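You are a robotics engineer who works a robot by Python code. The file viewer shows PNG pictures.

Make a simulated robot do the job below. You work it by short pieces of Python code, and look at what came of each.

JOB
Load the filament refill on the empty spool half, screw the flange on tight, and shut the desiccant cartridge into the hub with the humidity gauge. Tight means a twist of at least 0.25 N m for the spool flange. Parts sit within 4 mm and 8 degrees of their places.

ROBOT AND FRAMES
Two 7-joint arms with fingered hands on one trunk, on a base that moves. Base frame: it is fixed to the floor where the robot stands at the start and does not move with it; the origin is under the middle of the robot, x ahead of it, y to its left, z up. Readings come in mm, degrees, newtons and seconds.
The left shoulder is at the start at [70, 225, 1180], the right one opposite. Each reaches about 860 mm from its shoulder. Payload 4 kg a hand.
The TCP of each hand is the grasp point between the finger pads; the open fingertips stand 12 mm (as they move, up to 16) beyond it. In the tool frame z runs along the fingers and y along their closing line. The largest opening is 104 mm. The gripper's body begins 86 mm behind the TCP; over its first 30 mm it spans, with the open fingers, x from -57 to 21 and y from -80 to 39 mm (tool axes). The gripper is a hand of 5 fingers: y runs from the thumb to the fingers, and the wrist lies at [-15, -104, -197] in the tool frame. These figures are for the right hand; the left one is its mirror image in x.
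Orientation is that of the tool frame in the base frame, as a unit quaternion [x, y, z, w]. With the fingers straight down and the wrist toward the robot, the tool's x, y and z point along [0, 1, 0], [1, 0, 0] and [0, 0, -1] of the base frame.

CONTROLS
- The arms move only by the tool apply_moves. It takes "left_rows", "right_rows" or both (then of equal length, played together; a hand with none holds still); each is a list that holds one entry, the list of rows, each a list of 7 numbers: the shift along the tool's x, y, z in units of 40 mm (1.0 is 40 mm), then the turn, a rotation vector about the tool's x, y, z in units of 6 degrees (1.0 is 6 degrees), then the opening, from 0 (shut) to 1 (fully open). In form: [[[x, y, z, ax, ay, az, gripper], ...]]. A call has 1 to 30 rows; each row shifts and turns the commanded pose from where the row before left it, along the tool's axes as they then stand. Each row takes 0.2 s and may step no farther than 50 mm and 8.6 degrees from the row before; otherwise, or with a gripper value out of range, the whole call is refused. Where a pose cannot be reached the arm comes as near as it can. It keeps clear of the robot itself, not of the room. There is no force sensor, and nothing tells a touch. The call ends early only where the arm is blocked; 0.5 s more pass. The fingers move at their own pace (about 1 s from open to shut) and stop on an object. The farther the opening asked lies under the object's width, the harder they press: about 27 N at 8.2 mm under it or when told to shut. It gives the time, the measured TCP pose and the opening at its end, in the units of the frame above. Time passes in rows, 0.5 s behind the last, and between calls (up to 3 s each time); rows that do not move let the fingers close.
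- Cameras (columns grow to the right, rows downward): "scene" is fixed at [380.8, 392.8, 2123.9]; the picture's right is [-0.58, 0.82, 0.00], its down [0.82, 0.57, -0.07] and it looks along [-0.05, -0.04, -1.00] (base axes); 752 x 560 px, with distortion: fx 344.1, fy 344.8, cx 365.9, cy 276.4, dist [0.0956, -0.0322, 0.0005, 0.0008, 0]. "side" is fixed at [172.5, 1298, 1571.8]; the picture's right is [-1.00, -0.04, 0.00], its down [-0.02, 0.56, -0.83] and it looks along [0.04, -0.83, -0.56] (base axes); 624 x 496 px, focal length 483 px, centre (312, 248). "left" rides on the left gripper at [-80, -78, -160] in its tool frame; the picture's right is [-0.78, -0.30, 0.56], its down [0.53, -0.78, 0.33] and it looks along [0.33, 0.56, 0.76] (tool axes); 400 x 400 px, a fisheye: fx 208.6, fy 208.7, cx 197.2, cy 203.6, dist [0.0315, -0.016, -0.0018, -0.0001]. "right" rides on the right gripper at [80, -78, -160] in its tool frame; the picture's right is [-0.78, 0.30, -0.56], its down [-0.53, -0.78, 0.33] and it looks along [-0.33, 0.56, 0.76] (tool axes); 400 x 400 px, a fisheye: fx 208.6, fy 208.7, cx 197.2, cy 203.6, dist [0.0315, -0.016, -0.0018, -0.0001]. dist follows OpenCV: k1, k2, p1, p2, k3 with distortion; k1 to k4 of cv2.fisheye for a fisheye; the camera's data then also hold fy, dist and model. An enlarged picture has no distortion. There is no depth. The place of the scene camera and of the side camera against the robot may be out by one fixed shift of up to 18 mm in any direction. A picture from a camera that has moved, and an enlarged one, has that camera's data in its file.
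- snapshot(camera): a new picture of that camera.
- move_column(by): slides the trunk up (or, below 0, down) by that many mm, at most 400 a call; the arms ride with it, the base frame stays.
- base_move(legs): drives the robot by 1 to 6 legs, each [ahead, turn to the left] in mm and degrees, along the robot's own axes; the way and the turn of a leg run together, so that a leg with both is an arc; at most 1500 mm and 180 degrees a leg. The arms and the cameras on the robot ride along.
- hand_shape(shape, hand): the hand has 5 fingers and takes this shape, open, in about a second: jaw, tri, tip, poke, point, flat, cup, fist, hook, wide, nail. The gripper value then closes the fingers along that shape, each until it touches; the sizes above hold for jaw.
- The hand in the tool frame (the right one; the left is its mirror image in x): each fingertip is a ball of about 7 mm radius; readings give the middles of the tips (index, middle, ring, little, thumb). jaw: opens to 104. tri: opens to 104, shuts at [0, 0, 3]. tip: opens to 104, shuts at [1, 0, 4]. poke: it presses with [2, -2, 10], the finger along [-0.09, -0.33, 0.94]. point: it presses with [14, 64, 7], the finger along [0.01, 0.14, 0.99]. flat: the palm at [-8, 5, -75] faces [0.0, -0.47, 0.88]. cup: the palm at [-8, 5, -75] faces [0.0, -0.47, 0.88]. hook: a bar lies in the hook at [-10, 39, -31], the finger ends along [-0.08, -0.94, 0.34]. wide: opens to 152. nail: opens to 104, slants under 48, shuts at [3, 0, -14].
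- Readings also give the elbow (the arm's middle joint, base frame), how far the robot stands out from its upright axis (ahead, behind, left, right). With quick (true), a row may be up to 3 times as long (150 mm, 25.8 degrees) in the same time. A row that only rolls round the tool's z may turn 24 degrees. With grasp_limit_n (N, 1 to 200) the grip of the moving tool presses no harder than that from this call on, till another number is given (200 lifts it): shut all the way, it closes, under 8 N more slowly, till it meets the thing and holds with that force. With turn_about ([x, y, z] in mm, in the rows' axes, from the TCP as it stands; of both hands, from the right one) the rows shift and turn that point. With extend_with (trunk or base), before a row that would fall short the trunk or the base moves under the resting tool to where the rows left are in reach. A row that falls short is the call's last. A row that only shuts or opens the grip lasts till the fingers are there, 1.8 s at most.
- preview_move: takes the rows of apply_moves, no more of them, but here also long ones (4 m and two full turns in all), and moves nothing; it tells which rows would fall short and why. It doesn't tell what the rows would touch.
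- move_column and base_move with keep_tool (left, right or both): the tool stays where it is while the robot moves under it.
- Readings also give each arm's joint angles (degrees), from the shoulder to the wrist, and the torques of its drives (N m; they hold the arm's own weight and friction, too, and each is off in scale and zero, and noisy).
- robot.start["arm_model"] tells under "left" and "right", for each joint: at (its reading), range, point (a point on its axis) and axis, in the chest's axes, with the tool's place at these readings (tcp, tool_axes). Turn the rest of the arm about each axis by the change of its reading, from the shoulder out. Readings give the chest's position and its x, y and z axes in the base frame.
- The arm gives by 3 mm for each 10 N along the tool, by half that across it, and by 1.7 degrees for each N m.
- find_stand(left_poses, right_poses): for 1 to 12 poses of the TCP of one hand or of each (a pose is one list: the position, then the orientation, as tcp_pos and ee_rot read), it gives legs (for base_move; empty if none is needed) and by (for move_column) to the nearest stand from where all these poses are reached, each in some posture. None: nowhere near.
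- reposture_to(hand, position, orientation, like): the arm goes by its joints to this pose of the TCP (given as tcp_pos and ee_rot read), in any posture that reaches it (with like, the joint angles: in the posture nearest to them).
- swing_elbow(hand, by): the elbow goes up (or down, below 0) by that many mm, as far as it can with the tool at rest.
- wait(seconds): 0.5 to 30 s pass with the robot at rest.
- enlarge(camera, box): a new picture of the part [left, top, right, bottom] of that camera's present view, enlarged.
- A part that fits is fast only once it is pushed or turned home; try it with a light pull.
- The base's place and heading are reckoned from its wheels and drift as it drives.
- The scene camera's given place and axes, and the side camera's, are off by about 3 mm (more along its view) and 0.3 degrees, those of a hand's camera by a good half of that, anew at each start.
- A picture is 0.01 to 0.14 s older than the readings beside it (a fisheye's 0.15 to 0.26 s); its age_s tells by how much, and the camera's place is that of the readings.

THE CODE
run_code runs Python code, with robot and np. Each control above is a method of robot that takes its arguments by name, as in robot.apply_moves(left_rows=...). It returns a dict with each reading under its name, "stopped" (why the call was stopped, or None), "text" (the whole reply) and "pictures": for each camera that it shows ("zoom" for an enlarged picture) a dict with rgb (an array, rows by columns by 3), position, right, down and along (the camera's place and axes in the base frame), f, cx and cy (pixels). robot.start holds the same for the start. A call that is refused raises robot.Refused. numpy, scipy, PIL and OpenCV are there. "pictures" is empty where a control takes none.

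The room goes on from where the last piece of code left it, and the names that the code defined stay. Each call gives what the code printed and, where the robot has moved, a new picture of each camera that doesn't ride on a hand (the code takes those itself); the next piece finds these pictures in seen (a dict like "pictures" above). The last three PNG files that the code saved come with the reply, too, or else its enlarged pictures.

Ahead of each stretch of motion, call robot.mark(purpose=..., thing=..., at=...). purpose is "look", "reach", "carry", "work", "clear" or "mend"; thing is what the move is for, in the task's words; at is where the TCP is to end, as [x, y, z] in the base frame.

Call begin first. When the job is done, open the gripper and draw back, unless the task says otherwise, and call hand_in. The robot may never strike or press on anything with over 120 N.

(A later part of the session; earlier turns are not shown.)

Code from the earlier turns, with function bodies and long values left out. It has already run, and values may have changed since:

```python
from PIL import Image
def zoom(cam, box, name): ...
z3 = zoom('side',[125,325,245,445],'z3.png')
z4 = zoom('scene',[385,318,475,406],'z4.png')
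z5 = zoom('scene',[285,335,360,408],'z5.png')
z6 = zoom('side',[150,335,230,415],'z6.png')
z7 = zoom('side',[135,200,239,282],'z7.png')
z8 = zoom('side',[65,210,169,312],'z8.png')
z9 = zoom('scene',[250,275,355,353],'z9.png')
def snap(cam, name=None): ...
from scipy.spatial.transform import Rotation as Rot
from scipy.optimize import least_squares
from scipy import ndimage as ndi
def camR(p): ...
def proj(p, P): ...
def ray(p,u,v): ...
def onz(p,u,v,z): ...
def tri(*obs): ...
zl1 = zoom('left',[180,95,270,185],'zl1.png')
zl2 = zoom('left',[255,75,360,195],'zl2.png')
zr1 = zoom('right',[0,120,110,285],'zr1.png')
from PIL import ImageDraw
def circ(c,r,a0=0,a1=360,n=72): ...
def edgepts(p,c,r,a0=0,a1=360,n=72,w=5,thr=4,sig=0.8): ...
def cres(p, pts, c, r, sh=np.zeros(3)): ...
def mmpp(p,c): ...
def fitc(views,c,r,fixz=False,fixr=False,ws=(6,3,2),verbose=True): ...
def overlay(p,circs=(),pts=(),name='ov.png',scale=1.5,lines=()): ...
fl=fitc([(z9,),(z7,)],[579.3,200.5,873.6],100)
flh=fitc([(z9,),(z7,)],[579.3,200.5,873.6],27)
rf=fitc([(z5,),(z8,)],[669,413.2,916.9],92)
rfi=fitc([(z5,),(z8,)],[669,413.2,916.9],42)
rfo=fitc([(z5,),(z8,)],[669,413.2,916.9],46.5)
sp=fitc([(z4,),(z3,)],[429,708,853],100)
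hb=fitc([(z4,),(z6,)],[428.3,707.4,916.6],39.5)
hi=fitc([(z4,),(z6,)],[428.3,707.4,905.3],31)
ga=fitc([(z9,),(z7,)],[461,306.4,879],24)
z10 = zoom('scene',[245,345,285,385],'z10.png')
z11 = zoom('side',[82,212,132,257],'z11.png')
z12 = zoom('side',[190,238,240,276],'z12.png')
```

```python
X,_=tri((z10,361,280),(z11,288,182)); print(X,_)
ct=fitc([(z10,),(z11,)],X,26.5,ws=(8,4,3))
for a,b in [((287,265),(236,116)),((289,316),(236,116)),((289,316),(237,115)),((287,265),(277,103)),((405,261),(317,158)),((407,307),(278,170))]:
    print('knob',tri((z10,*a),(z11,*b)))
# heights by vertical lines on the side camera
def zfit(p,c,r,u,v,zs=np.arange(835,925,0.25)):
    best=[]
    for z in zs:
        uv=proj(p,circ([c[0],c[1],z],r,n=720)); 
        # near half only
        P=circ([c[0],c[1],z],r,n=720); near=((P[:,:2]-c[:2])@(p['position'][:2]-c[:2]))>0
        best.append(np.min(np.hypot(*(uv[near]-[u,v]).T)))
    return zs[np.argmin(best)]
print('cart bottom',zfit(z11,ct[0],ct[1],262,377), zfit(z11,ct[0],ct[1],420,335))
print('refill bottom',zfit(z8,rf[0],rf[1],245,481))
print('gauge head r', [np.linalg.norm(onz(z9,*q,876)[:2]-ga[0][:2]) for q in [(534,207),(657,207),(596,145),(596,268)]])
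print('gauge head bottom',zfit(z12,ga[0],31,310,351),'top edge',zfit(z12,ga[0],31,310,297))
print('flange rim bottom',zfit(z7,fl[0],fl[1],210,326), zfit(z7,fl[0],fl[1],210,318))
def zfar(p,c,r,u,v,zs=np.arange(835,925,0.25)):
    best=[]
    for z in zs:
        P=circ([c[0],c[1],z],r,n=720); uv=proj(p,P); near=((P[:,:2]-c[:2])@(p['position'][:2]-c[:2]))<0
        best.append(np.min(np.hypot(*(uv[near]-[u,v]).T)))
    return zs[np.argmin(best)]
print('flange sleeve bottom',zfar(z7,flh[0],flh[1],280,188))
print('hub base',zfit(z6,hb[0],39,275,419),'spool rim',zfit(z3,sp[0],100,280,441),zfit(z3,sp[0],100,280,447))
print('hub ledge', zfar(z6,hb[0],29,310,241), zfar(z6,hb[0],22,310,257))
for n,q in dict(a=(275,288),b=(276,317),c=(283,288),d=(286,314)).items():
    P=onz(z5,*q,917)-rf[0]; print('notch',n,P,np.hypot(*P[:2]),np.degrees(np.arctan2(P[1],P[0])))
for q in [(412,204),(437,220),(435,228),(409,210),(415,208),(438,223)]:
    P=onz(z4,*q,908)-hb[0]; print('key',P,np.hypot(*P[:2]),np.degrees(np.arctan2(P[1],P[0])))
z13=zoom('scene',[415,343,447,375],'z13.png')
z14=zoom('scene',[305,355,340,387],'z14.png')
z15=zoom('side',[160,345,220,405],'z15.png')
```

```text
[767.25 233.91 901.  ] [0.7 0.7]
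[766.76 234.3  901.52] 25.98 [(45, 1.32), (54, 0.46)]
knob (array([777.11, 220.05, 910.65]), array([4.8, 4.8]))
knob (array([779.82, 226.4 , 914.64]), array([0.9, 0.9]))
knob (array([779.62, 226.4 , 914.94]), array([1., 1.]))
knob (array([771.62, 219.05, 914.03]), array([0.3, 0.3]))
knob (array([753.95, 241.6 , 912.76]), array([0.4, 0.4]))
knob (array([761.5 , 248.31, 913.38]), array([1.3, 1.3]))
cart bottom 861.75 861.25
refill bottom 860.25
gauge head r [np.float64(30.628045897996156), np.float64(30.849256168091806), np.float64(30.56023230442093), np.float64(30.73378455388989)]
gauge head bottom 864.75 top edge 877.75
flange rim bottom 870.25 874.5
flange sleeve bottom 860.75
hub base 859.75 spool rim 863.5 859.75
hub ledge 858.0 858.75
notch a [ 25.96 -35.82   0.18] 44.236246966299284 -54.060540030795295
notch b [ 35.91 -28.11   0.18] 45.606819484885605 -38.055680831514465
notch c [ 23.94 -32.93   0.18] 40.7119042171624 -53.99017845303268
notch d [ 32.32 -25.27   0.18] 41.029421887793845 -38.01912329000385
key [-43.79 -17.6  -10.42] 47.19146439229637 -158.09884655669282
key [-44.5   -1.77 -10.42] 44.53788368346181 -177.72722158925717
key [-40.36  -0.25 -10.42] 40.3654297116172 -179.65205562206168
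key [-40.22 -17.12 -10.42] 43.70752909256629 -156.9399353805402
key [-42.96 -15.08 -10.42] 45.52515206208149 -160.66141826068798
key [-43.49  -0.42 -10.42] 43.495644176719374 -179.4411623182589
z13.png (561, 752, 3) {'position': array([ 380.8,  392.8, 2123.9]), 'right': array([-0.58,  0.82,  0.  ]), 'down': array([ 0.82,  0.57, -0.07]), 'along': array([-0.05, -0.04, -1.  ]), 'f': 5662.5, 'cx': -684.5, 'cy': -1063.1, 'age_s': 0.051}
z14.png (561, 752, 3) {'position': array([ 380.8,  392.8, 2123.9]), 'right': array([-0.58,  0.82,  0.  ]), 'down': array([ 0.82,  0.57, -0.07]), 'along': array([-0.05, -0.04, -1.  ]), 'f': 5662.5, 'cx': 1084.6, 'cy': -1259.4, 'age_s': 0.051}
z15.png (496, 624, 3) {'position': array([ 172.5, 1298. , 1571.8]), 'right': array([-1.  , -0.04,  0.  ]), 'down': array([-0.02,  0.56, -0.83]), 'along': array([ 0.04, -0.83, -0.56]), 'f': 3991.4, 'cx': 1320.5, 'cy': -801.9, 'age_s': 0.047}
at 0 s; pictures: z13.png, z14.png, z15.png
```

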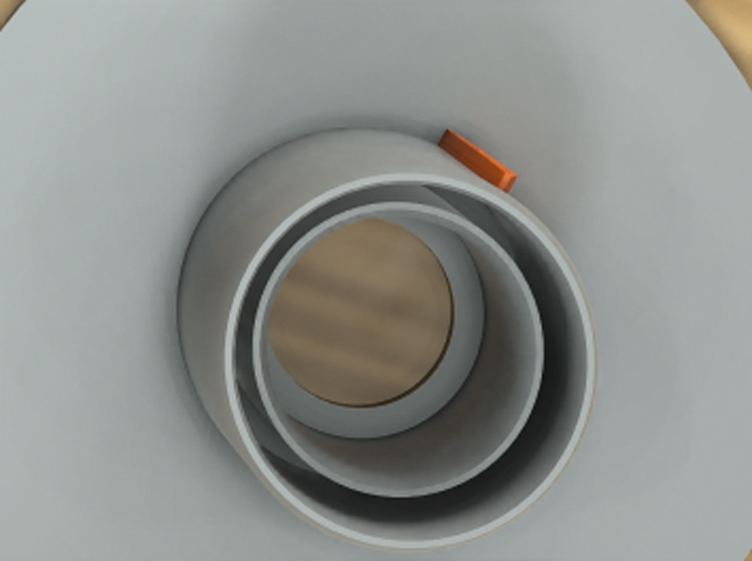

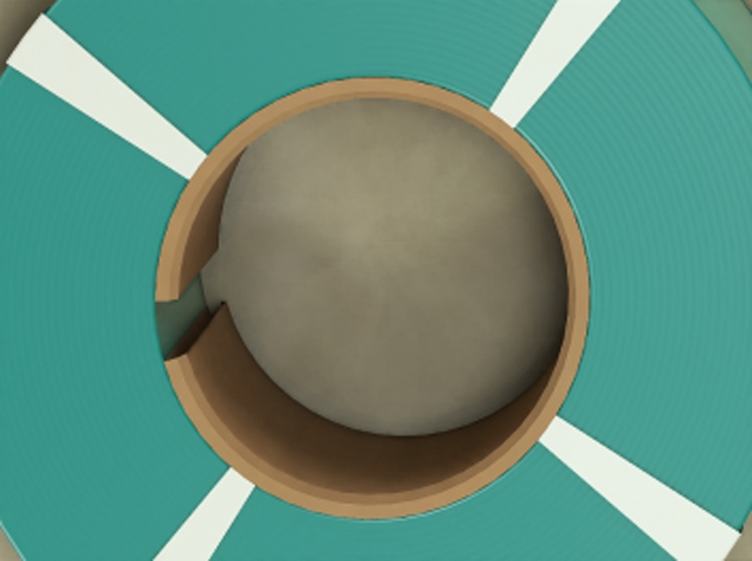

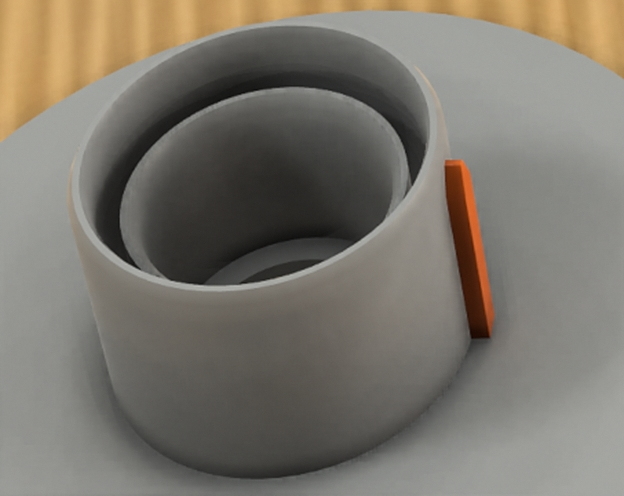

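```python
S0=robot.start['pictures']['scene']; D0=robot.start['pictures']['side']
SH=np.array([5.5,-2,-1.0])
for q in [(269,266),(507,333),(232,383),(481,453)]: print('table',onz(S0,*q,856)+SH)
for q in [(463,148),(462,159),(381,131),(381,140)]: print('desk foot',onz(S0,*q,30)+SH)
print('desk corner',tri((S0,505,129),(D0,622,360)), tri((S0,362,92),(D0,471,223)))
for q in [(505,129),(380,100),(547,0)]: print('desk',onz(S0,*q,740)+SH)
for q in [(388,210),(346,248),(303,205),(346,165)]: print('base',onz(S0,*q,280)+SH)
for q in [(435,208),(435,224)]: pass
for q in [(443,144),(448,129),(505,174),(517,176),(510,192),(499,187)]:
    P=onz(z13,*q,908)-hb[0]; print('key top',q,P,np.hypot(*P[:2]).round(1),np.degrees(np.arctan2(P[1],P[0])).round(1))
print('key',tri((z13,517,176),(z15,463,161)),tri((z13,510,191),(z15,445,162)))
for q in [(438,144),(448,129)]:
    P=onz(z13,*q,860)-hb[0]; print('key bot',q,P,np.hypot(*P[:2]).round(1),np.degrees(np.arctan2(P[1],P[0])).round(1))
im=np.clip((z13['rgb']/255.)**0.55*300,0,255).astype(np.uint8)
Image.fromarray(im[100:561,160:620]).resize((1100,1100),Image.BICUBIC).save('e1.png')
z16=zoom('scene',[290,90,520,290],'z16.png')
zl3=zoom('left',[150,120,400,370],'zl3.png')
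print(robot.start['left_ee_rot'],robot.start['left_tcp_pos'])
```

```text
table [491.57  29.3  855.  ]
table [192.67 873.75 855.  ]
table [900.62 171.5  855.  ]
table [ 589.35 1021.45  855.  ]
desk foot [-713.57  344.71   29.  ]
desk foot [-654.62  378.56   29.  ]
desk foot [-514.73 -129.59   29.  ]
desk foot [-469.24  -97.55   29.  ]
desk corner (array([-530.56,  458.8 ,  702.87]), array([3.7, 3.7])) (array([-298.85, -105.52,  741.59]), array([0.4, 0.4]))
desk [-496.99  454.46  739.  ]
desk [-310.12  -29.26  739.  ]
desk [-1014.24   293.19   739.  ]
base [-76.34 211.56 279.  ]
base [223.32 144.74 279.  ]
base [ 166.74 -179.91  279.  ]
base [-146.17 -116.38  279.  ]
key top (443, 144) [-40.69 -17.23 -10.42] 44.2 -157.1
key top (448, 129) [-43.9  -18.14 -10.42] 47.5 -157.6
key top (505, 174) [-43.06  -2.92 -10.42] 43.2 -176.1
key top (517, 176) [-44.18  -0.6  -10.42] 44.2 -179.2
key top (510, 192) [-40.56   0.08 -10.42] 40.6 179.9
key top (499, 187) [-40.08  -2.42 -10.42] 40.2 -176.5
key (array([383.99, 704.91, 914.84]), array([0., 0.])) (array([387.59, 705.47, 915.  ]), array([0.2, 0.2]))
key bot (438, 144) [-39.79  -6.39 -58.42] 40.3 -170.9
key bot (448, 129) [-43.76  -6.44 -58.42] 44.2 -171.6
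z16.png (561, 752, 3) {'position': array([ 380.8,  392.8, 2123.9]), 'right': array([-0.58,  0.82,  0.  ]), 'down': array([ 0.82,  0.57, -0.07]), 'along': array([-0.05, -0.04, -1.  ]), 'f': 988.7, 'cx': 267.1, 'cy': 521.8, 'age_s': 0.051}
zl3.png (400, 400, 3) {'position': array([ 252.3,  377. , 1286.6]), 'right': array([-0.3 , -0.78, -0.56]), 'down': array([-0.78,  0.54, -0.33]), 'along': array([ 0.56,  0.33, -0.76]), 'f': 143.3, 'cx': 92.4, 'cy': 92.4, 'age_s': 0.167}
[0.707, 0.707, 0.0, 0.001] [329.9, 456.3, 1127.0]
at 0 s; pictures: e1.png, z16.png, zl3.png
```

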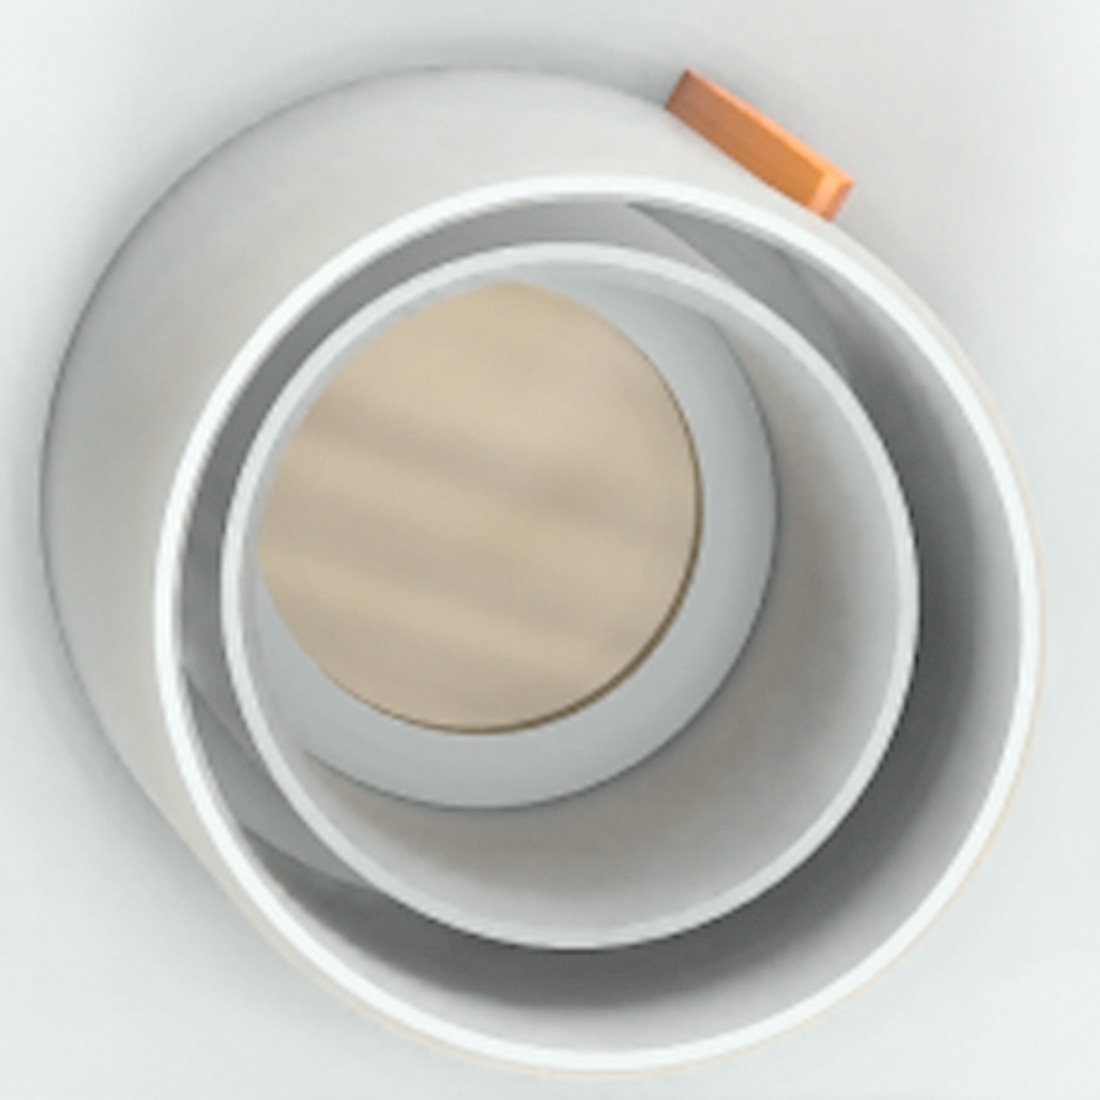

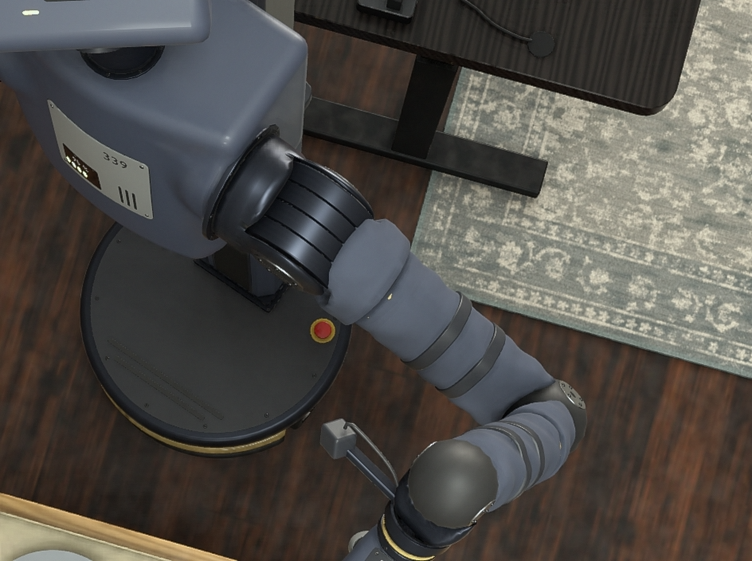

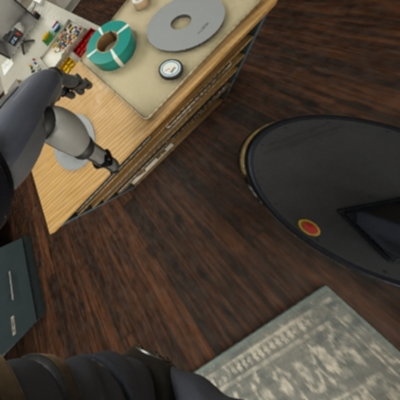

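```python
AM=robot.start['arm_model']
def rotm(a,t):
    a=a/np.linalg.norm(a); K=np.array([[0,-a[2],a[1]],[a[2],0,-a[0]],[-a[1],a[0],0]])
    return np.eye(3)+np.sin(t)*K+(1-np.cos(t))*K@K
def fk(h,q,full=False):
    m=AM[h]; R=np.eye(3); t=np.zeros(3); pts=[]; ax=[]
    for i in range(7):
        p=np.array(m['point'][i]); a=np.array(m['axis'][i])
        pts.append(R@p+t); ax.append(R@a)
        Ri=rotm(a,np.radians(q[i]-m['at'][i]))
        t=t+R@(p-Ri@p); R=R@Ri
    P=R@np.array(m['tcp'])+t; Rt=R@np.array(m['tool_axes']).T
    if full: return P,Rt,np.array(pts),np.array(ax)
    return P,Rt
def Rz(d): return Rot.from_euler('z',d,degrees=True).as_matrix()
R0d=np.array([[0,1,0],[1,0,0],[0,0,-1.]]).T
def Rdown(yaw): return Rz(yaw)@R0d
def jac(h,q):
    P,R,pts,ax=fk(h,q,True)
    return P,R,np.r_[np.cross(ax,P-pts).T,ax.T]
def ik(h,P,R,q0,it=60,center=0.02):
    rg=np.array(AM[h]['range']); q=np.array(q0,float); mid=rg.mean(1); half=(rg[:,1]-rg[:,0])/2
    W=np.diag([1,1,1,200,200,200.])
    for k in range(it):
        p,r,J=jac(h,q)
        e=np.r_[P-p,Rot.from_matrix(R@r.T).as_rotvec()]
        J=W@J; e=W@e
        Ji=J.T@np.linalg.inv(J@J.T+25*np.eye(6))
        dq=Ji@e
        u=(q-mid)/half
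        if k<it-10: dq+= (np.eye(7)-np.linalg.pinv(J)@J)@(-center*10*u**5)
        n=np.abs(dq).max()
        if n>0.3: dq*=0.3/n
        q=np.clip(q+np.degrees(dq),rg[:,0],rg[:,1])
    p,r=fk(h,q)
    err=np.linalg.norm(P-p)+200*np.linalg.norm(Rot.from_matrix(R@r.T).as_rotvec())
    return q,err,np.min(np.minimum(q-rg[:,0],rg[:,1]-q))
def tochest(stand,P,R):
    x,y,hd,z=stand; M=Rz(hd)
    return M.T@(np.array(P)-[x,y,z]), M.T@R
SP=np.array([433.8,705.3]); RF=np.array([674.7,411.4]); FL=np.array([585.2,198.2]); GA=np.array([466.8,304.3]); CA=np.array([772,232.])
def dirv(a): return np.array([np.cos(np.radians(a)),np.sin(np.radians(a))])
def sweep(h,stand,C,off,z,yaws,q0):
    out=[]; q=q0
    for y in yaws:
        P,R=tochest(stand,np.r_[C+off*dirv(y),z],Rdown(y))
        q,e,m=ik(h,P,R,q); out.append((y,e,m,q.copy()))
    return out
def show(o):
    for y,e,m,q in o: print(f'{y:6.0f} err {e:6.1f} margin {m:5.1f}',q.round(0))
ql=np.array(AM['left']['at']); qr=np.array(AM['right']['at'])
st=(0,0,0,1179)
print('refill pick'); show(sweep('left',st,RF,66,903,[0,30,60,80,100],ql))
print('spool'); show(sweep('left',st,SP,66,925,[50,20,0,-20,-40,-60,-80],ql))
show(sweep('left',st,SP,66,925,[50,80,110,140,170],ql))
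```

```text
refill pick
     0 err  156.6 margin   0.0 [-66. 146.  31.  50. 139. -26.  -4.]
    30 err  122.0 margin   0.0 [-66. 147.  25.  53. 108. -31.  53.]
    60 err  131.9 margin   0.0 [-66. 147.  27.  52.  98. -49.  87.]
    80 err  150.9 margin   0.0 [-66. 147.  28.  50.  99. -62. 101.]
   100 err  175.2 margin   0.0 [-66. 147.  29.  45. 104. -74. 114.]
spool
    50 err    0.0 margin  52.1 [ 22.  73.  -7.  62.  52. -63.  29.]
    20 err    0.0 margin  54.7 [ 26.  72.  -8.  57.  73. -60. -11.]
     0 err    0.0 margin  47.9 [ 32.  70.  -9.  51.  82. -67. -37.]
   -20 err    0.0 margin  37.8 [ 42.  68. -14.  43.  89. -77. -60.]
   -40 err    0.0 margin  26.9 [ 53.  67. -26.  34.  95. -88. -81.]
   -60 err    0.0 margin  15.7 [  66.   64.  -42.   23.   98.  -99. -102.]
   -80 err    1.6 margin   3.4 [  78.   56.  -50.    5.   87. -110. -128.]
    50 err    0.0 margin  52.1 [ 22.  73.  -7.  62.  52. -63.  29.]
    80 err    0.0 margin  40.3 [ 29.  76. -20.  64.  42. -75.  63.]
   110 err    0.0 margin  24.2 [ 44.  75. -38.  61.  41. -91.  90.]
   140 err    0.0 margin  11.0 [  65.   74.  -65.   53.   51. -104.  115.]
   170 err    0.0 margin   3.3 [  83.   69.  -92.   42.   72. -112.  140.]
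at 0 s; pictures: none, as the robot has not moved
```

```python
nat={'left':np.array([22,73,-7,62,52,-63,29.]),'right':None}
rng=np.random.default_rng(0)
def multi(h,P,R,n=12):
    rg=np.array(AM[h]['range']); sol=[]
    for k in range(n):
        q0=rng.uniform(rg[:,0]*.7,rg[:,1]*.7)
        q,e,m=ik(h,P,R,q0,it=80)
        if e<1: sol.append((m,q))
    return sorted(sol,key=lambda s:-s[0])
P,R=tochest(st,[520,-225,950],Rdown(0))
for m,q in multi('right',P,R): print(round(m),q.round(0),fk('right',q,True)[2][3].round(0))
P,R=tochest(st,[520,225,950],Rdown(0))
for m,q in multi('left',P,R): print(round(m),q.round(0),fk('left',q,True)[2][3].round(0))
show(sweep('left',st,RF,66,903,[20,40,60,80,100],nat['left']))
print(robot.find_stand.__doc__, robot.preview_move.__doc__)
```

```text
22 [  84.   60.  -89.  122. -129.   71. -112.] [ 249. -502.  -19.]
22 [ 62.  58. -63. 122.  47. -81.  60.] [ 244. -494.  -81.]
22 [ 62.  58. -63. 122.  47. -81.  60.] [ 244. -494.  -81.]
22 [ 43.  48. -38. 122.  40. -92.  48.] [ 238. -461. -159.]
21 [ 40.  45. -34. 122.  38. -94.  45.] [ 237. -452. -172.]
12 [ -50.  135.   33.  122. -124.   45.  -89.] [ 266. -450.  142.]
22 [ 78.  60. -82. 122.  50. -74.  65.] [248. 501. -35.]
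22 [ 57.  56. -56. 122.  46. -83.  57.] [ 242.  489. -100.]
22 [ 52.  54. -50. 122.  44. -86.  54.] [ 241.  482. -118.]
22 [ 48.  52. -45. 122.  43. -88.  52.] [ 240.  475. -134.]
12 [  31.   31.  -19.  122.   28. -103.   31.] [ 234.  391. -234.]
7 [  28.   19.   -9.  122.   18. -108.   19.] [ 234.  330. -267.]
    20 err    0.0 margin  46.9 [ 62.  34. -37.  49.  35. -65.  22.]
    40 err    0.0 margin  43.7 [ 64.  35. -43.  50.  28. -71.  46.]
    60 err    0.0 margin  34.6 [ 67.  34. -49.  48.  24. -80.  67.]
    80 err    0.0 margin  25.1 [ 70.  33. -57.  44.  26. -90.  85.]
   100 err    0.0 margin  17.1 [ 75.  30. -66.  37.  33. -98. 102.]
None None
at 0 s; pictures: none, as the robot has not moved
```

```python
from scipy.spatial.transform import Slerp
from scipy.interpolate import CubicSpline, PchipInterpolator
CMD={'P':np.array([330.0,456.3,1127.0]),'R':Rdown(0),'g':1.0}
LOG=[]
def rows_from(poses,start=None):
    P,R=(CMD['P'],CMD['R']) if start is None else start
    rows=[]
    for Pn,Rn,g in poses:
        rows.append([*(R.T@(Pn-P)/40),*(np.degrees(Rot.from_matrix(R.T@Rn).as_rotvec())/6),float(np.clip(g,0,1))])
        P,R=Pn,Rn
    return [[float(x) for x in r] for r in rows]
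def ease(n,ramp=3):
    v=np.array([min(1,(i+0.7)/ramp,(n-1-i+0.7)/ramp) for i in range(n)]); return np.cumsum(v)/v.sum()
def path(wps,vmax=38,wmax=8.0,ramp=3,start=None,nmin=1):
    """wps: (P,R,g); smooth path through them from the commanded pose"""
    s0=start or (CMD['P'],CMD['R'],CMD['g'])
    W=[s0]+list(wps)
    Ps=np.array([w[0] for w in W],float); gs=np.array([w[2] for w in W],float)
    Rs=Rot.from_matrix(np.array([w[1] for w in W]))
    d=[max(np.linalg.norm(Ps[i+1]-Ps[i])/vmax,np.degrees((Rs[i].inv()*Rs[i+1]).magnitude())/wmax,1e-3) for i in range(len(W)-1)]
    t=np.r_[0,np.cumsum(d)]
    fp=PchipInterpolator(t,Ps) if len(W)>2 else (lambda x: Ps[0]+np.outer(x/t[-1],Ps[1]-Ps[0]))
    sl=Slerp(t,Rs)
    n=max(nmin,int(np.ceil(t[-1])))
    while True:
        tt=np.minimum(ease(n,ramp)*t[-1],t[-1])
        PP=fp(tt); RR=sl(tt); gg=np.interp(tt,t,gs)
        dp=np.linalg.norm(np.diff(np.vstack([Ps[0],PP]),axis=0),axis=1).max()
        Ra=Rot.concatenate([Rs[0],RR]); dr=np.degrees((Ra[:-1].inv()*Ra[1:]).magnitude()).max()
        if dp<=min(49,vmax*1.25) and dr<=min(8.5,wmax*1.06): break
        n+=1
    return [(PP[i],RR[i].as_matrix(),gg[i]) for i in range(n)]
def meas(r): return np.array(r['left_tcp_pos']),Rot.from_quat(r['left_ee_rot']).as_matrix()
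def yawof(R): return np.degrees(np.arctan2(R[1,1],R[0,1]))
def report(r):
    P,R=meas(r)
    print('stopped',r['stopped'],'| t',r['time_s'],'| P',P,'dP',P-CMD['P'],'dRot',np.degrees(Rot.from_matrix(R@CMD['R'].T).as_rotvec()),'yaw',round(yawof(R),2),'w',r['left_width'])
    print('  q',r['left_joint angles'],'tau',r['left_joint torques'],'chest',r['chest position'])
    print('  tips',r['left_fingertips'])
def go(poses,**kw):
    global last
    for i in range(0,len(poses),30):
        ch=poses[i:i+30]
        r=robot.apply_moves(left_rows=[rows_from(ch)],**kw)
        CMD['P'],CMD['R'],CMD['g']=np.array(ch[-1][0]),ch[-1][1],ch[-1][2]
        last=r; LOG.append((dict(CMD),{k:v for k,v in r.items() if k!='pictures'}))
        report(r)
        if r['stopped']: print(r['text']); break
    return r
def prev(poses):
    r=robot.preview_move(left_rows=[rows_from(poses)]); print(r['text']); return r
psi1=88; psi2=psi1-128.3
G1=np.r_[RF+66*dirv(psi1),904.5]; G2=np.r_[SP+66*dirv(psi2),930]
up=np.array([0,0,1.])
r=prev([(G1+60*up,Rdown(psi1),.75),(G1,Rdown(psi1),.75),(G1+75*up,Rdown(psi1),.75),((G1+G2)/2+70*up,Rdown((psi1+psi2)/2),.75),(G2+50*up,Rdown(psi2),.75),(G2,Rdown(psi2),.75)])
print(r.keys())
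s=robot.snapshot(camera='left'); print(s.keys()); print(s['text'])
```

```text
left hand would fall short: row 1, 2, 3, 6 (row 1: joint 1, 2 at its end (1 is at the shoulder); short by 25.0 mm and 5.0 degrees; another posture of the arm reaches the last pose; with extend_with the robot looks for a place from which the rows are in reach)
left fingertips at the last pose, as now bent (base frame): [[525.0, 621.0, 926.0], [537.0, 633.0, 925.0], [548.0, 645.0, 929.0], [556.0, 659.0, 948.0], [440.0, 701.0, 927.0]]
dict_keys(['stopped', 'text', 'left hand would fall short', 'left fingertips at the last pose, as now bent (base frame)', 'pictures'])
dict_keys(['stopped', 'text', 'taken', 'pictures'])
taken
at 0 s; pictures: scene, side
```

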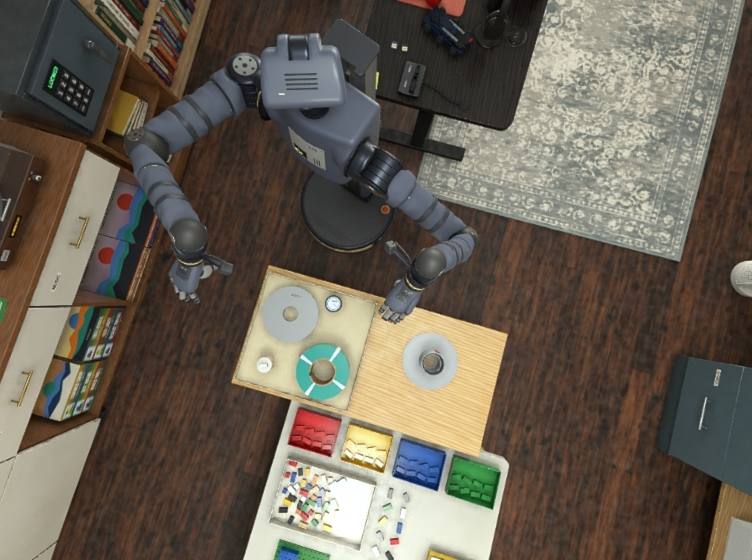

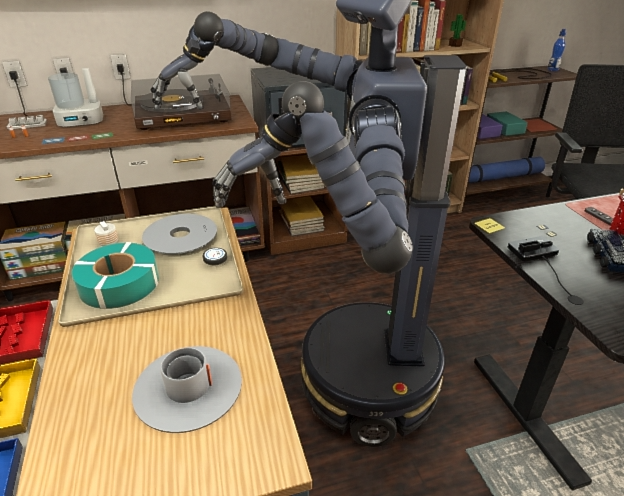

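```python
tail=[(G1+60*up,Rdown(psi1),.75),(G1,Rdown(psi1),.75),(G1+75*up,Rdown(psi1),.75),((G1+G2)/2+70*up,Rdown((psi1+psi2)/2),.75),(G2+50*up,Rdown(psi2),.75),(G2,Rdown(psi2),.75)]
for via in [([400,456,1000],10),([450,400,1000],20),([420,420,990],50),([500,380,1020],0),([450,520,1000],40)]:
    print(via); r=robot.preview_move(left_rows=[rows_from([(np.array(via[0],float),Rdown(via[1]),1)]+tail)]); print('   ',r['text'].split('\n')[0])
Pp,Rp=tochest(st,G1+85*up,Rdown(psi1))
qg,e,m=ik('left',Pp,Rp,[70,33,-57,44,26,-90,85]); print(qg,e,m)
for s in np.linspace(0,1,11):
    q=ql+(qg-ql)*s; P,R,pts,ax=fk('left',q,True); print(round(s,1),P+[0,0,1179],R[:,2],round(yawof(R)),pts[3]+[0,0,1179])
```

```text
([400, 456, 1000], 10)
    every row is in reach
([450, 400, 1000], 20)
    left hand would fall short: row 2, 3, 4, 5, 7 (row 2: joint 1, 2 at its end (1 is at the shoulder); short by 25.0 mm and 7.0 degrees; another posture of the arm reaches the last pose; with extend_with the robot looks for a place from which the rows are in reach)
([420, 420, 990], 50)
    left hand would fall short: row 2, 3, 4, 5, 7 (row 2: joint 1, 2 at its end (1 is at the shoulder); short by 32.0 mm and 4.0 degrees; another posture of the arm reaches the last pose; with extend_with the robot looks for a place from which the rows are in reach)
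([500, 380, 1020], 0)
    left hand would fall short: row 2, 3, 4, 7 (row 2: joint 1, 2 at its end (1 is at the shoulder); short by 22.0 mm and 9.0 degrees; another posture of the arm reaches the last pose; with extend_with the robot looks for a place from which the rows are in reach)
([450, 520, 1000], 40)
    every row is in reach
[ 84.88  35.16 -74.5   44.73  40.89 -98.47  91.61] 3.846702351022112e-13 16.53076130982626
0.0 [ 330.2  456.4 1125.4] [ 0.  0. -1.] 0 [  64.   535.  1065.1]
0.1 [ 367.79  463.21 1098.91] [-0.04 -0.21 -0.98] 8 [  86.8   527.04 1046.36]
0.2 [ 409.42  461.52 1067.63] [-0.08 -0.39 -0.92] 15 [ 114.66  517.47 1032.18]
0.3 [ 452.88  450.96 1034.1 ] [-0.12 -0.51 -0.85] 21 [ 146.45  506.33 1023.79]
0.4 [ 495.52  433.59 1000.94] [-0.15 -0.58 -0.8 ] 28 [ 180.74  493.71 1022.15]
0.5 [535.05 413.9  970.56] [-0.18 -0.61 -0.77] 36 [ 215.95  479.77 1027.82]
0.6 [570.31 398.11 945.53] [-0.19 -0.59 -0.79] 47 [ 250.39  464.74 1041.  ]
0.7 [601.54 392.84 929.23] [-0.19 -0.52 -0.83] 59 [ 282.43  448.86 1061.46]
0.8 [629.81 403.45 926.59] [-0.15 -0.4  -0.9 ] 70 [ 310.55  432.44 1088.65]
0.9 [655.61 432.27 944.24] [-0.09 -0.23 -0.97] 79 [ 333.42  415.76 1121.7 ]
1.0 [677.   477.36 989.5 ] [-0. -0. -1.] 88 [ 349.97  399.11 1159.54]
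at 0 s; pictures: scene, side
```

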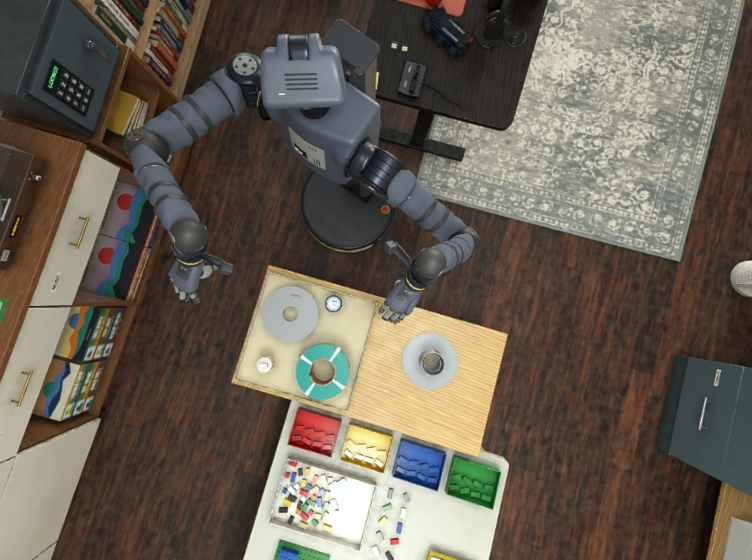

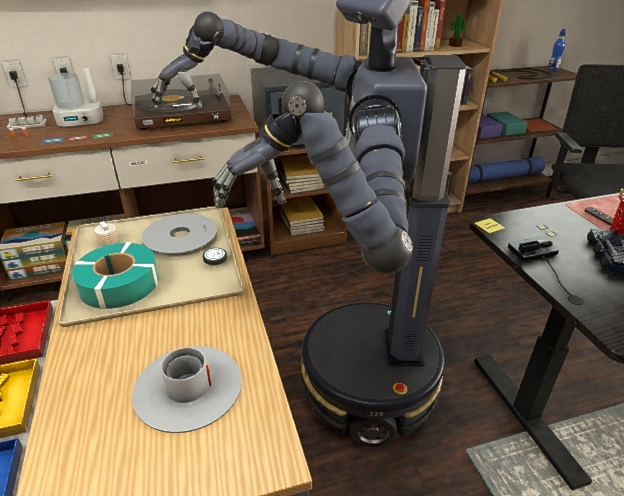

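```python
pre=G1+50*up
p1=path([(np.array([450,520,1000.]),Rdown(35),.92),(np.array([610,500,970.]),Rdown(72),.8),(pre,Rdown(psi1),.76)])
print(len(p1))
r=robot.preview_move(left_rows=[rows_from(p1+tail[1:])]); print(r['text'])
if r['text'].startswith('every row'):
    robot.mark(purpose='reach',thing='filament refill',at=[float(x) for x in G1])
    go(p1)
    L1=snap('left'); Image.fromarray(L1['rgb']).resize((800,800),Image.LANCZOS).save('L1.png')
```

```text
14
left hand would fall short: row 13, 14, 15, 16, 19 (row 13: joint 1, 2 at its end (1 is at the shoulder); short by 19.0 mm and 4.0 degrees; another posture of the arm reaches the last pose; with extend_with the robot looks for a place from which the rows are in reach)
left fingertips at the last pose, as now bent (base frame): [[525.0, 621.0, 926.0], [537.0, 633.0, 925.0], [548.0, 645.0, 929.0], [556.0, 659.0, 948.0], [440.0, 701.0, 927.0]]
at 0 s; pictures: scene, side
```

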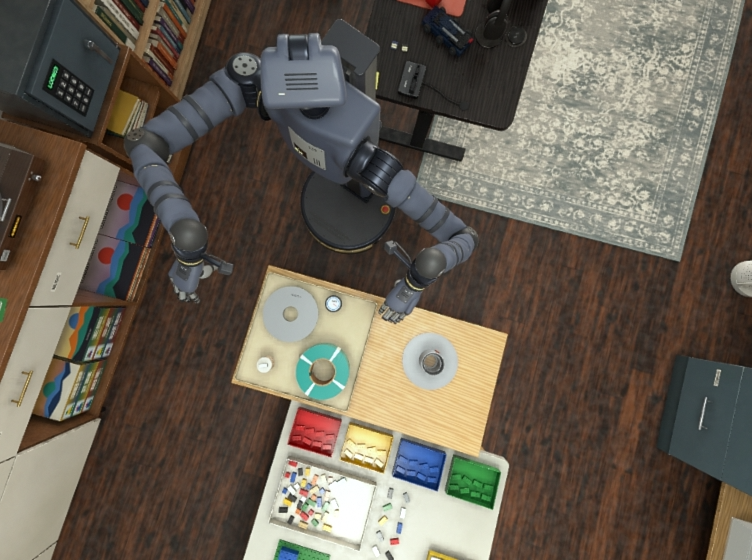

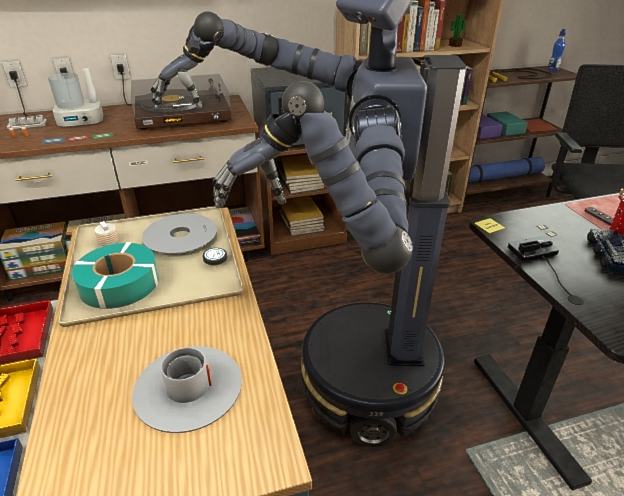

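```python
res={}
for vx,vy in [(370,470),(400,470),(400,520),(430,520),(400,570),(450,570),(500,570)]:
    line=''
    for vz in (965,1000):
        for yw in (0,20,45):
            p=path([(np.array([vx,vy,vz],float),Rdown(yw),.92),(np.array([600,(vy+477)/2,962.]),Rdown(65),.8),(pre,Rdown(psi1),.76)])
            r=robot.preview_move(left_rows=[rows_from(p+tail[1:])]); ok=r['text'].startswith('every row')
            line+=f' z{vz} yaw{yw}:{"OK " if ok else "-- "}'
    print(vx,vy,line)
```

```text
370 470  z965 yaw0:OK  z965 yaw20:OK  z965 yaw45:--  z1000 yaw0:OK  z1000 yaw20:--  z1000 yaw45:-- 
400 470  z965 yaw0:OK  z965 yaw20:OK  z965 yaw45:--  z1000 yaw0:OK  z1000 yaw20:--  z1000 yaw45:-- 
400 520  z965 yaw0:OK  z965 yaw20:OK  z965 yaw45:--  z1000 yaw0:OK  z1000 yaw20:--  z1000 yaw45:-- 
430 520  z965 yaw0:OK  z965 yaw20:OK  z965 yaw45:OK  z1000 yaw0:--  z1000 yaw20:--  z1000 yaw45:-- 
400 570  z965 yaw0:OK  z965 yaw20:OK  z965 yaw45:OK  z1000 yaw0:--  z1000 yaw20:--  z1000 yaw45:-- 
450 570  z965 yaw0:OK  z965 yaw20:OK  z965 yaw45:OK  z1000 yaw0:--  z1000 yaw20:--  z1000 yaw45:-- 
500 570  z965 yaw0:OK  z965 yaw20:--  z965 yaw45:--  z1000 yaw0:--  z1000 yaw20:--  z1000 yaw45:--
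at 0 s; pictures: scene, side
```

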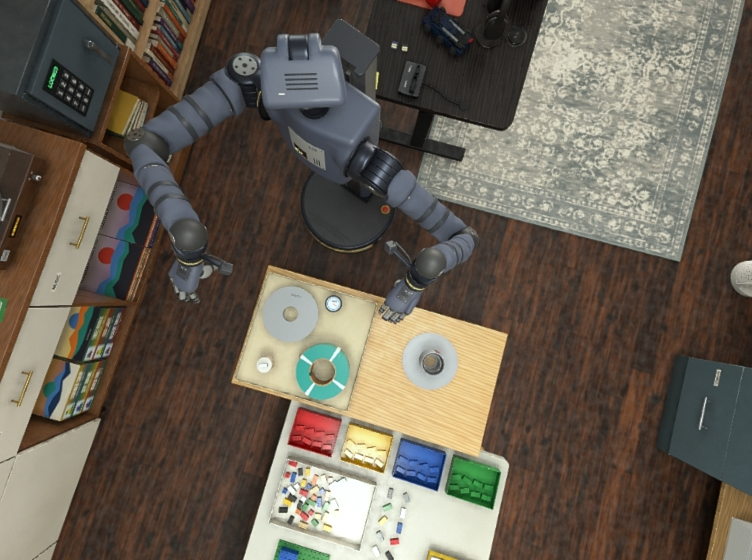

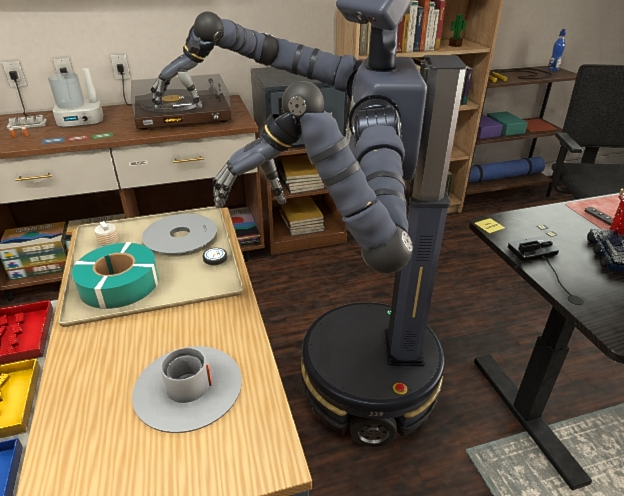

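```python
p1=path([(np.array([400,500,964.]),Rdown(5),.92),(np.array([600,490,960.]),Rdown(62),.8),(pre,Rdown(psi1),.76)])
print(len(p1))
r=robot.preview_move(left_rows=[rows_from(p1+tail[1:])]); print(r['text'])
if r['text'].startswith('every row'):
    robot.mark(purpose='reach',thing='filament refill',at=[float(x) for x in G1])
    go(p1)
    L1=snap('left'); Image.fromarray(L1['rgb']).resize((800,800),Image.LANCZOS).save('L1.png')
    print(last['text'])
```

```text
17
every row is in reach
left fingertips at the last pose, as now bent (base frame): [[525.0, 621.0, 926.0], [537.0, 633.0, 925.0], [548.0, 645.0, 929.0], [556.0, 659.0, 948.0], [440.0, 701.0, 927.0]]
stopped None | t 4.0 | P [678.7 477.5 955.7] dP [1.7  0.14 1.2 ] dRot [-0.11  0.12  0.05] yaw 88.05 w 81.5
  q [69.0, 26.7, -32.4, 43.9, 3.5, -101.0, 79.7] tau [20.08, 4.09, 3.06, 3.65, -0.67, 0.26, -0.03] chest [-0.1, -0.8, 1181.5]
  tips [[-6.0, 46.6, 3.9], [11.1, 46.8, 4.3], [27.3, 48.4, -0.4], [41.7, 48.3, -14.8], [0.0, -47.7, 3.4]]
time_s: 4.0
left_tcp_pos: [678.7, 477.5, 955.7]
left_ee_rot: [0.017, 1.0, -0.001, -0.001]
left_width: 81.5
left_shape: jaw
left_fingertips: [[-6.0, 46.6, 3.9], [11.1, 46.8, 4.3], [27.3, 48.4, -0.4], [41.7, 48.3, -14.8], [0.0, -47.7, 3.4]]
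left_joint angles: [69.0, 26.7, -32.4, 43.9, 3.5, -101.0, 79.7]
left_joint torques: [20.08, 4.09, 3.06, 3.65, -0.67, 0.26, -0.03]
left_elbow: [355.5, 363.2, 1088.6]
right_tcp_pos: [595.8, 5.1, 1163.9]
right_ee_rot: [0.707, 0.707, 0.0, 0.0]
right_width: 103.8
right_shape: jaw
right_fingertips: [[6.1, 56.8, 3.4], [-10.9, 58.0, 4.4], [-27.9, 58.4, 0.0], [-43.0, 57.6, -19.3], [0.3, -58.8, 2.0]]
right_joint angles: [101.9, 13.3, -73.9, 82.9, -115.5, 96.0, -115.3]
right_joint torques: [18.08, -0.57, 7.36, -1.44, -0.49, -0.32, 0.04]
right_elbow: [386.5, -283.6, 1250.7]
left joints allow a turn about the tool's z of: [130.0, -10.0]
trunk travel left (down, up): [-675.0, 265.0]
robot x, y, heading: [2.5, -3.4, 0.2]
stands out: [705.0, 270.0, 551.0, 354.0]
chest position: [-0.1, -0.8, 1181.5]
chest axes: [[1.0, 0.0, -0.0003], [0.0, 1.0, 0.0], [0.0003, 0.0, 1.0]]
at 4 s; pictures: scene, side, L1.png
```

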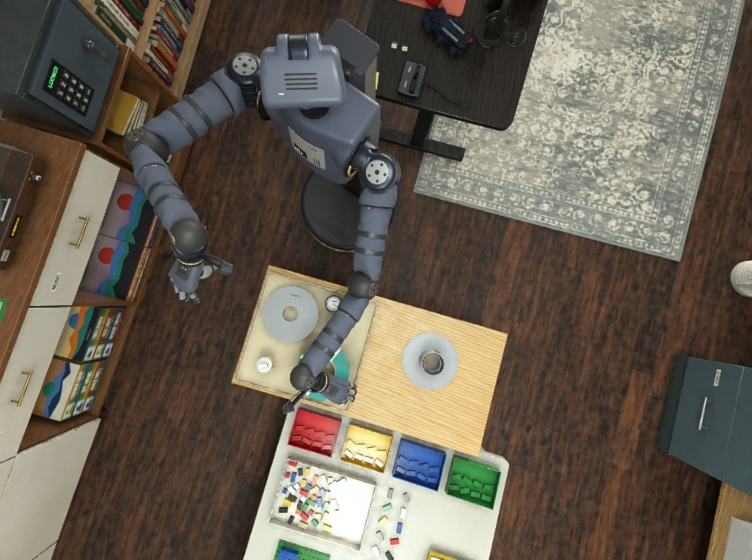

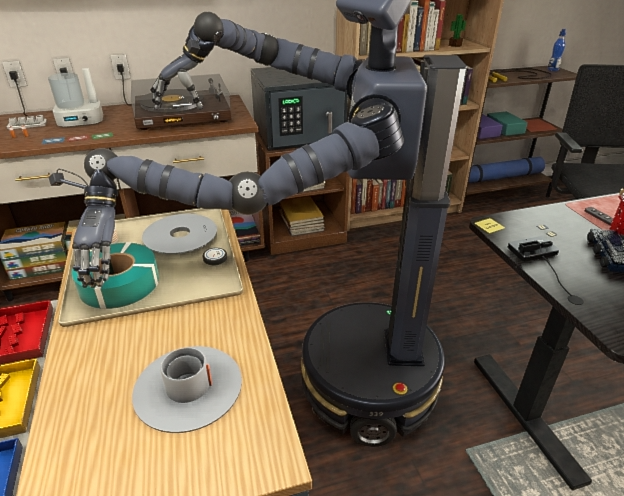

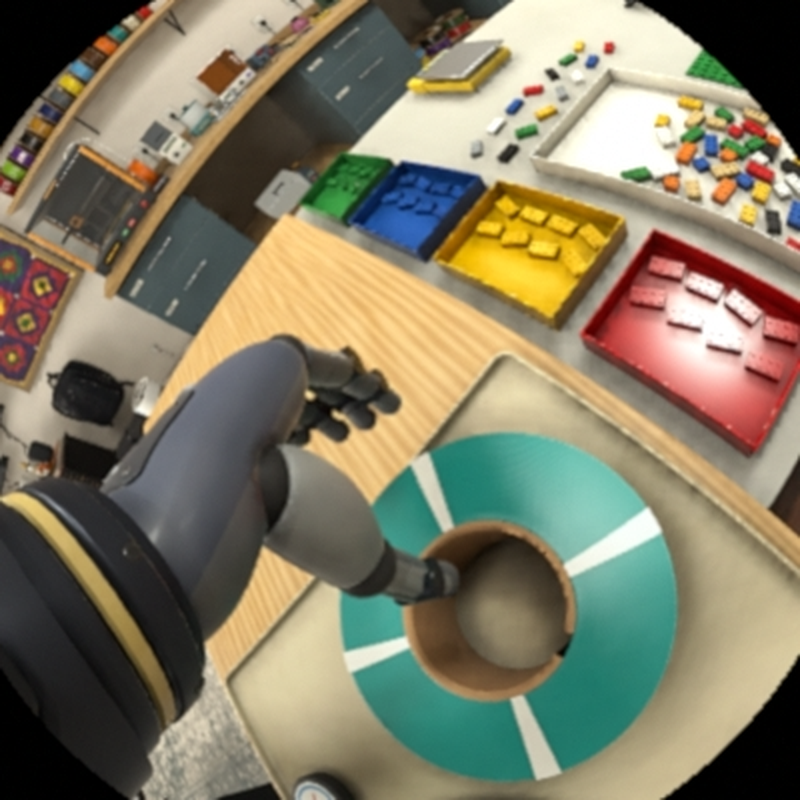

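```python
za=zoom('left',[165,210,345,395],'za.png')
a=fitc([(za,-150,95)],[675,411.4,917],91.3,ws=(6,3,2))
b=fitc([(za,-150,95)],a[0],91.3,fixr=True,ws=(3,2))
c=fitc([(za,-200,85)],b[0],45.7,fixz=True,ws=(3,2))
d=fitc([(za,-150,95),(zl1,),(zr1,)],b[0],91.3,ws=(4,2))
overlay(za,[b[:2],c[:2],(b[0]-[0,0,57],41)],pts=[meas(last)[0]+meas(last)[1]@np.array(t) for t in last['left_fingertips']],name='o1.png',scale=2.5)
```

```text
za.png (400, 400, 3) {'position': array([ 754.9,  397.5, 1115.6]), 'right': array([ 0.76, -0.32, -0.56]), 'down': array([-0.56, -0.76, -0.33]), 'along': array([-0.32,  0.57, -0.76]), 'f': 169.4, 'cx': 36.5, 'cy': 36.5, 'age_s': 0.182}
[-3256.88  1148.15 -8590.89] 4481.62 [(69, 0.19)]
[599.41 508.39 657.23] 91.3 [(8, 0.35)]
[597.56 502.48 657.23] 44.0 [(20, 0.33)]
[599.56 507.58 665.8 ] 89.26 [(12, 0.68), (1, 0.07)]
at 4 s; pictures: za.png, o1.png
```

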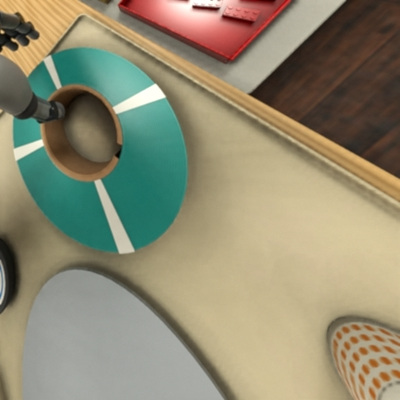

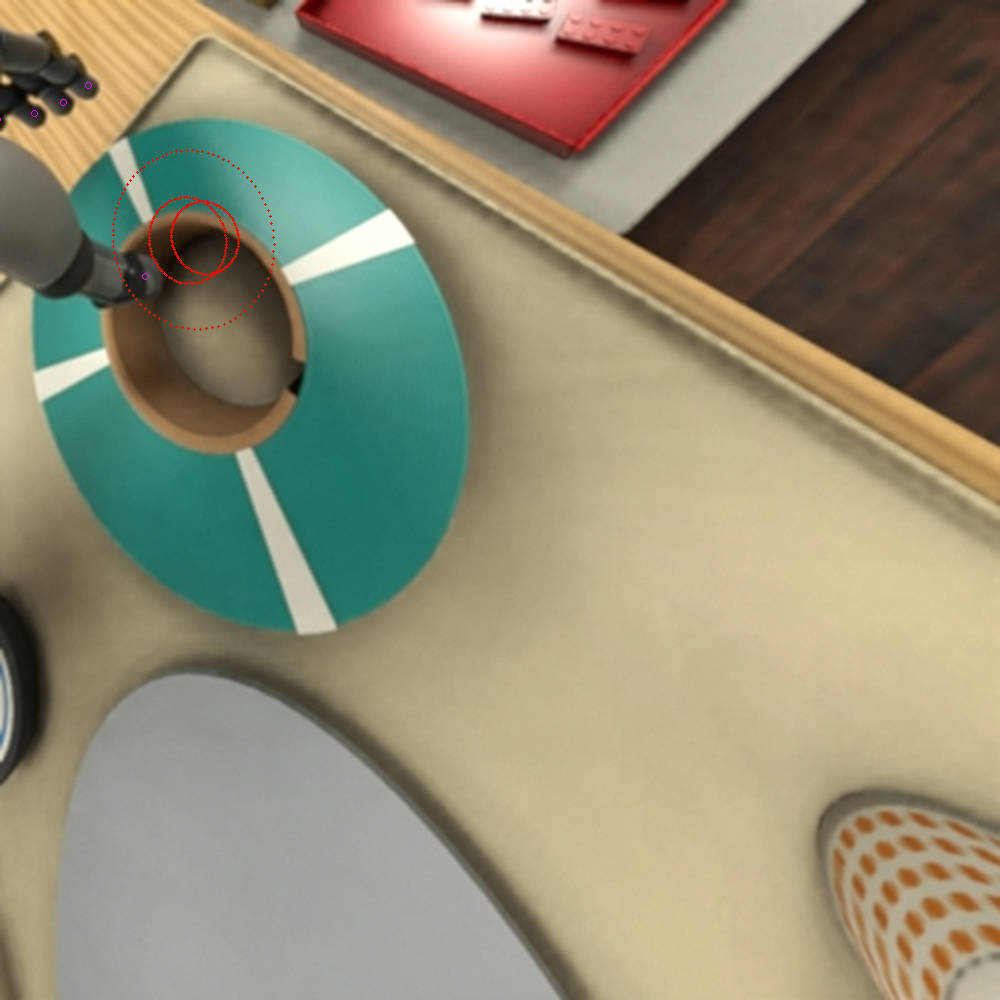

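```python
b=fitc([(za,-150,95)],[675,411.4,917],91.2,fixr=True,ws=(6,3,2))
b2=fitc([(L1,-150,95)],[675,411.4,917],91.2,fixr=True,ws=(4,2))
c=fitc([(za,-200,85)],b[0],45.7,fixz=True,ws=(3,2))
d=fitc([(za,-150,95),(zl1,),(zr1,)],b[0],91.3,ws=(4,2))
overlay(za,[b[:2],c[:2],(b[0]-[0,0,57],41)],pts=[meas(last)[0]+meas(last)[1]@np.array(t) for t in last['left_fingertips']],name='o1.png',scale=2.5)
zs=zoom('side',[60,215,150,305],'zs.png')
tips=[meas(last)[0]+meas(last)[1]@np.array(t)-SH for t in last['left_fingertips']]
overlay(zs,[],pts=tips,name='o2.png')
```

```text
[673.26 412.78 918.07] 91.2 [(69, 0.2)]
[673.41 412.95 918.74] 91.2 [(71, 0.06)]
[672.68 413.03 918.07] 46.28 [(72, 0.16)]
[673.66 412.87 919.75] 90.87 [(71, 0.43), (66, 0.54), (9, 1.02)]
zs.png (496, 624, 3) {'position': array([ 172.5, 1298. , 1571.8]), 'right': array([-1.  , -0.04,  0.  ]), 'down': array([-0.02,  0.56, -0.83]), 'along': array([ 0.04, -0.83, -0.56]), 'f': 2660.9, 'cx': 1452.8, 'cy': 181.9, 'age_s': 0.029}
at 4 s; pictures: o1.png, zs.png, o2.png
```

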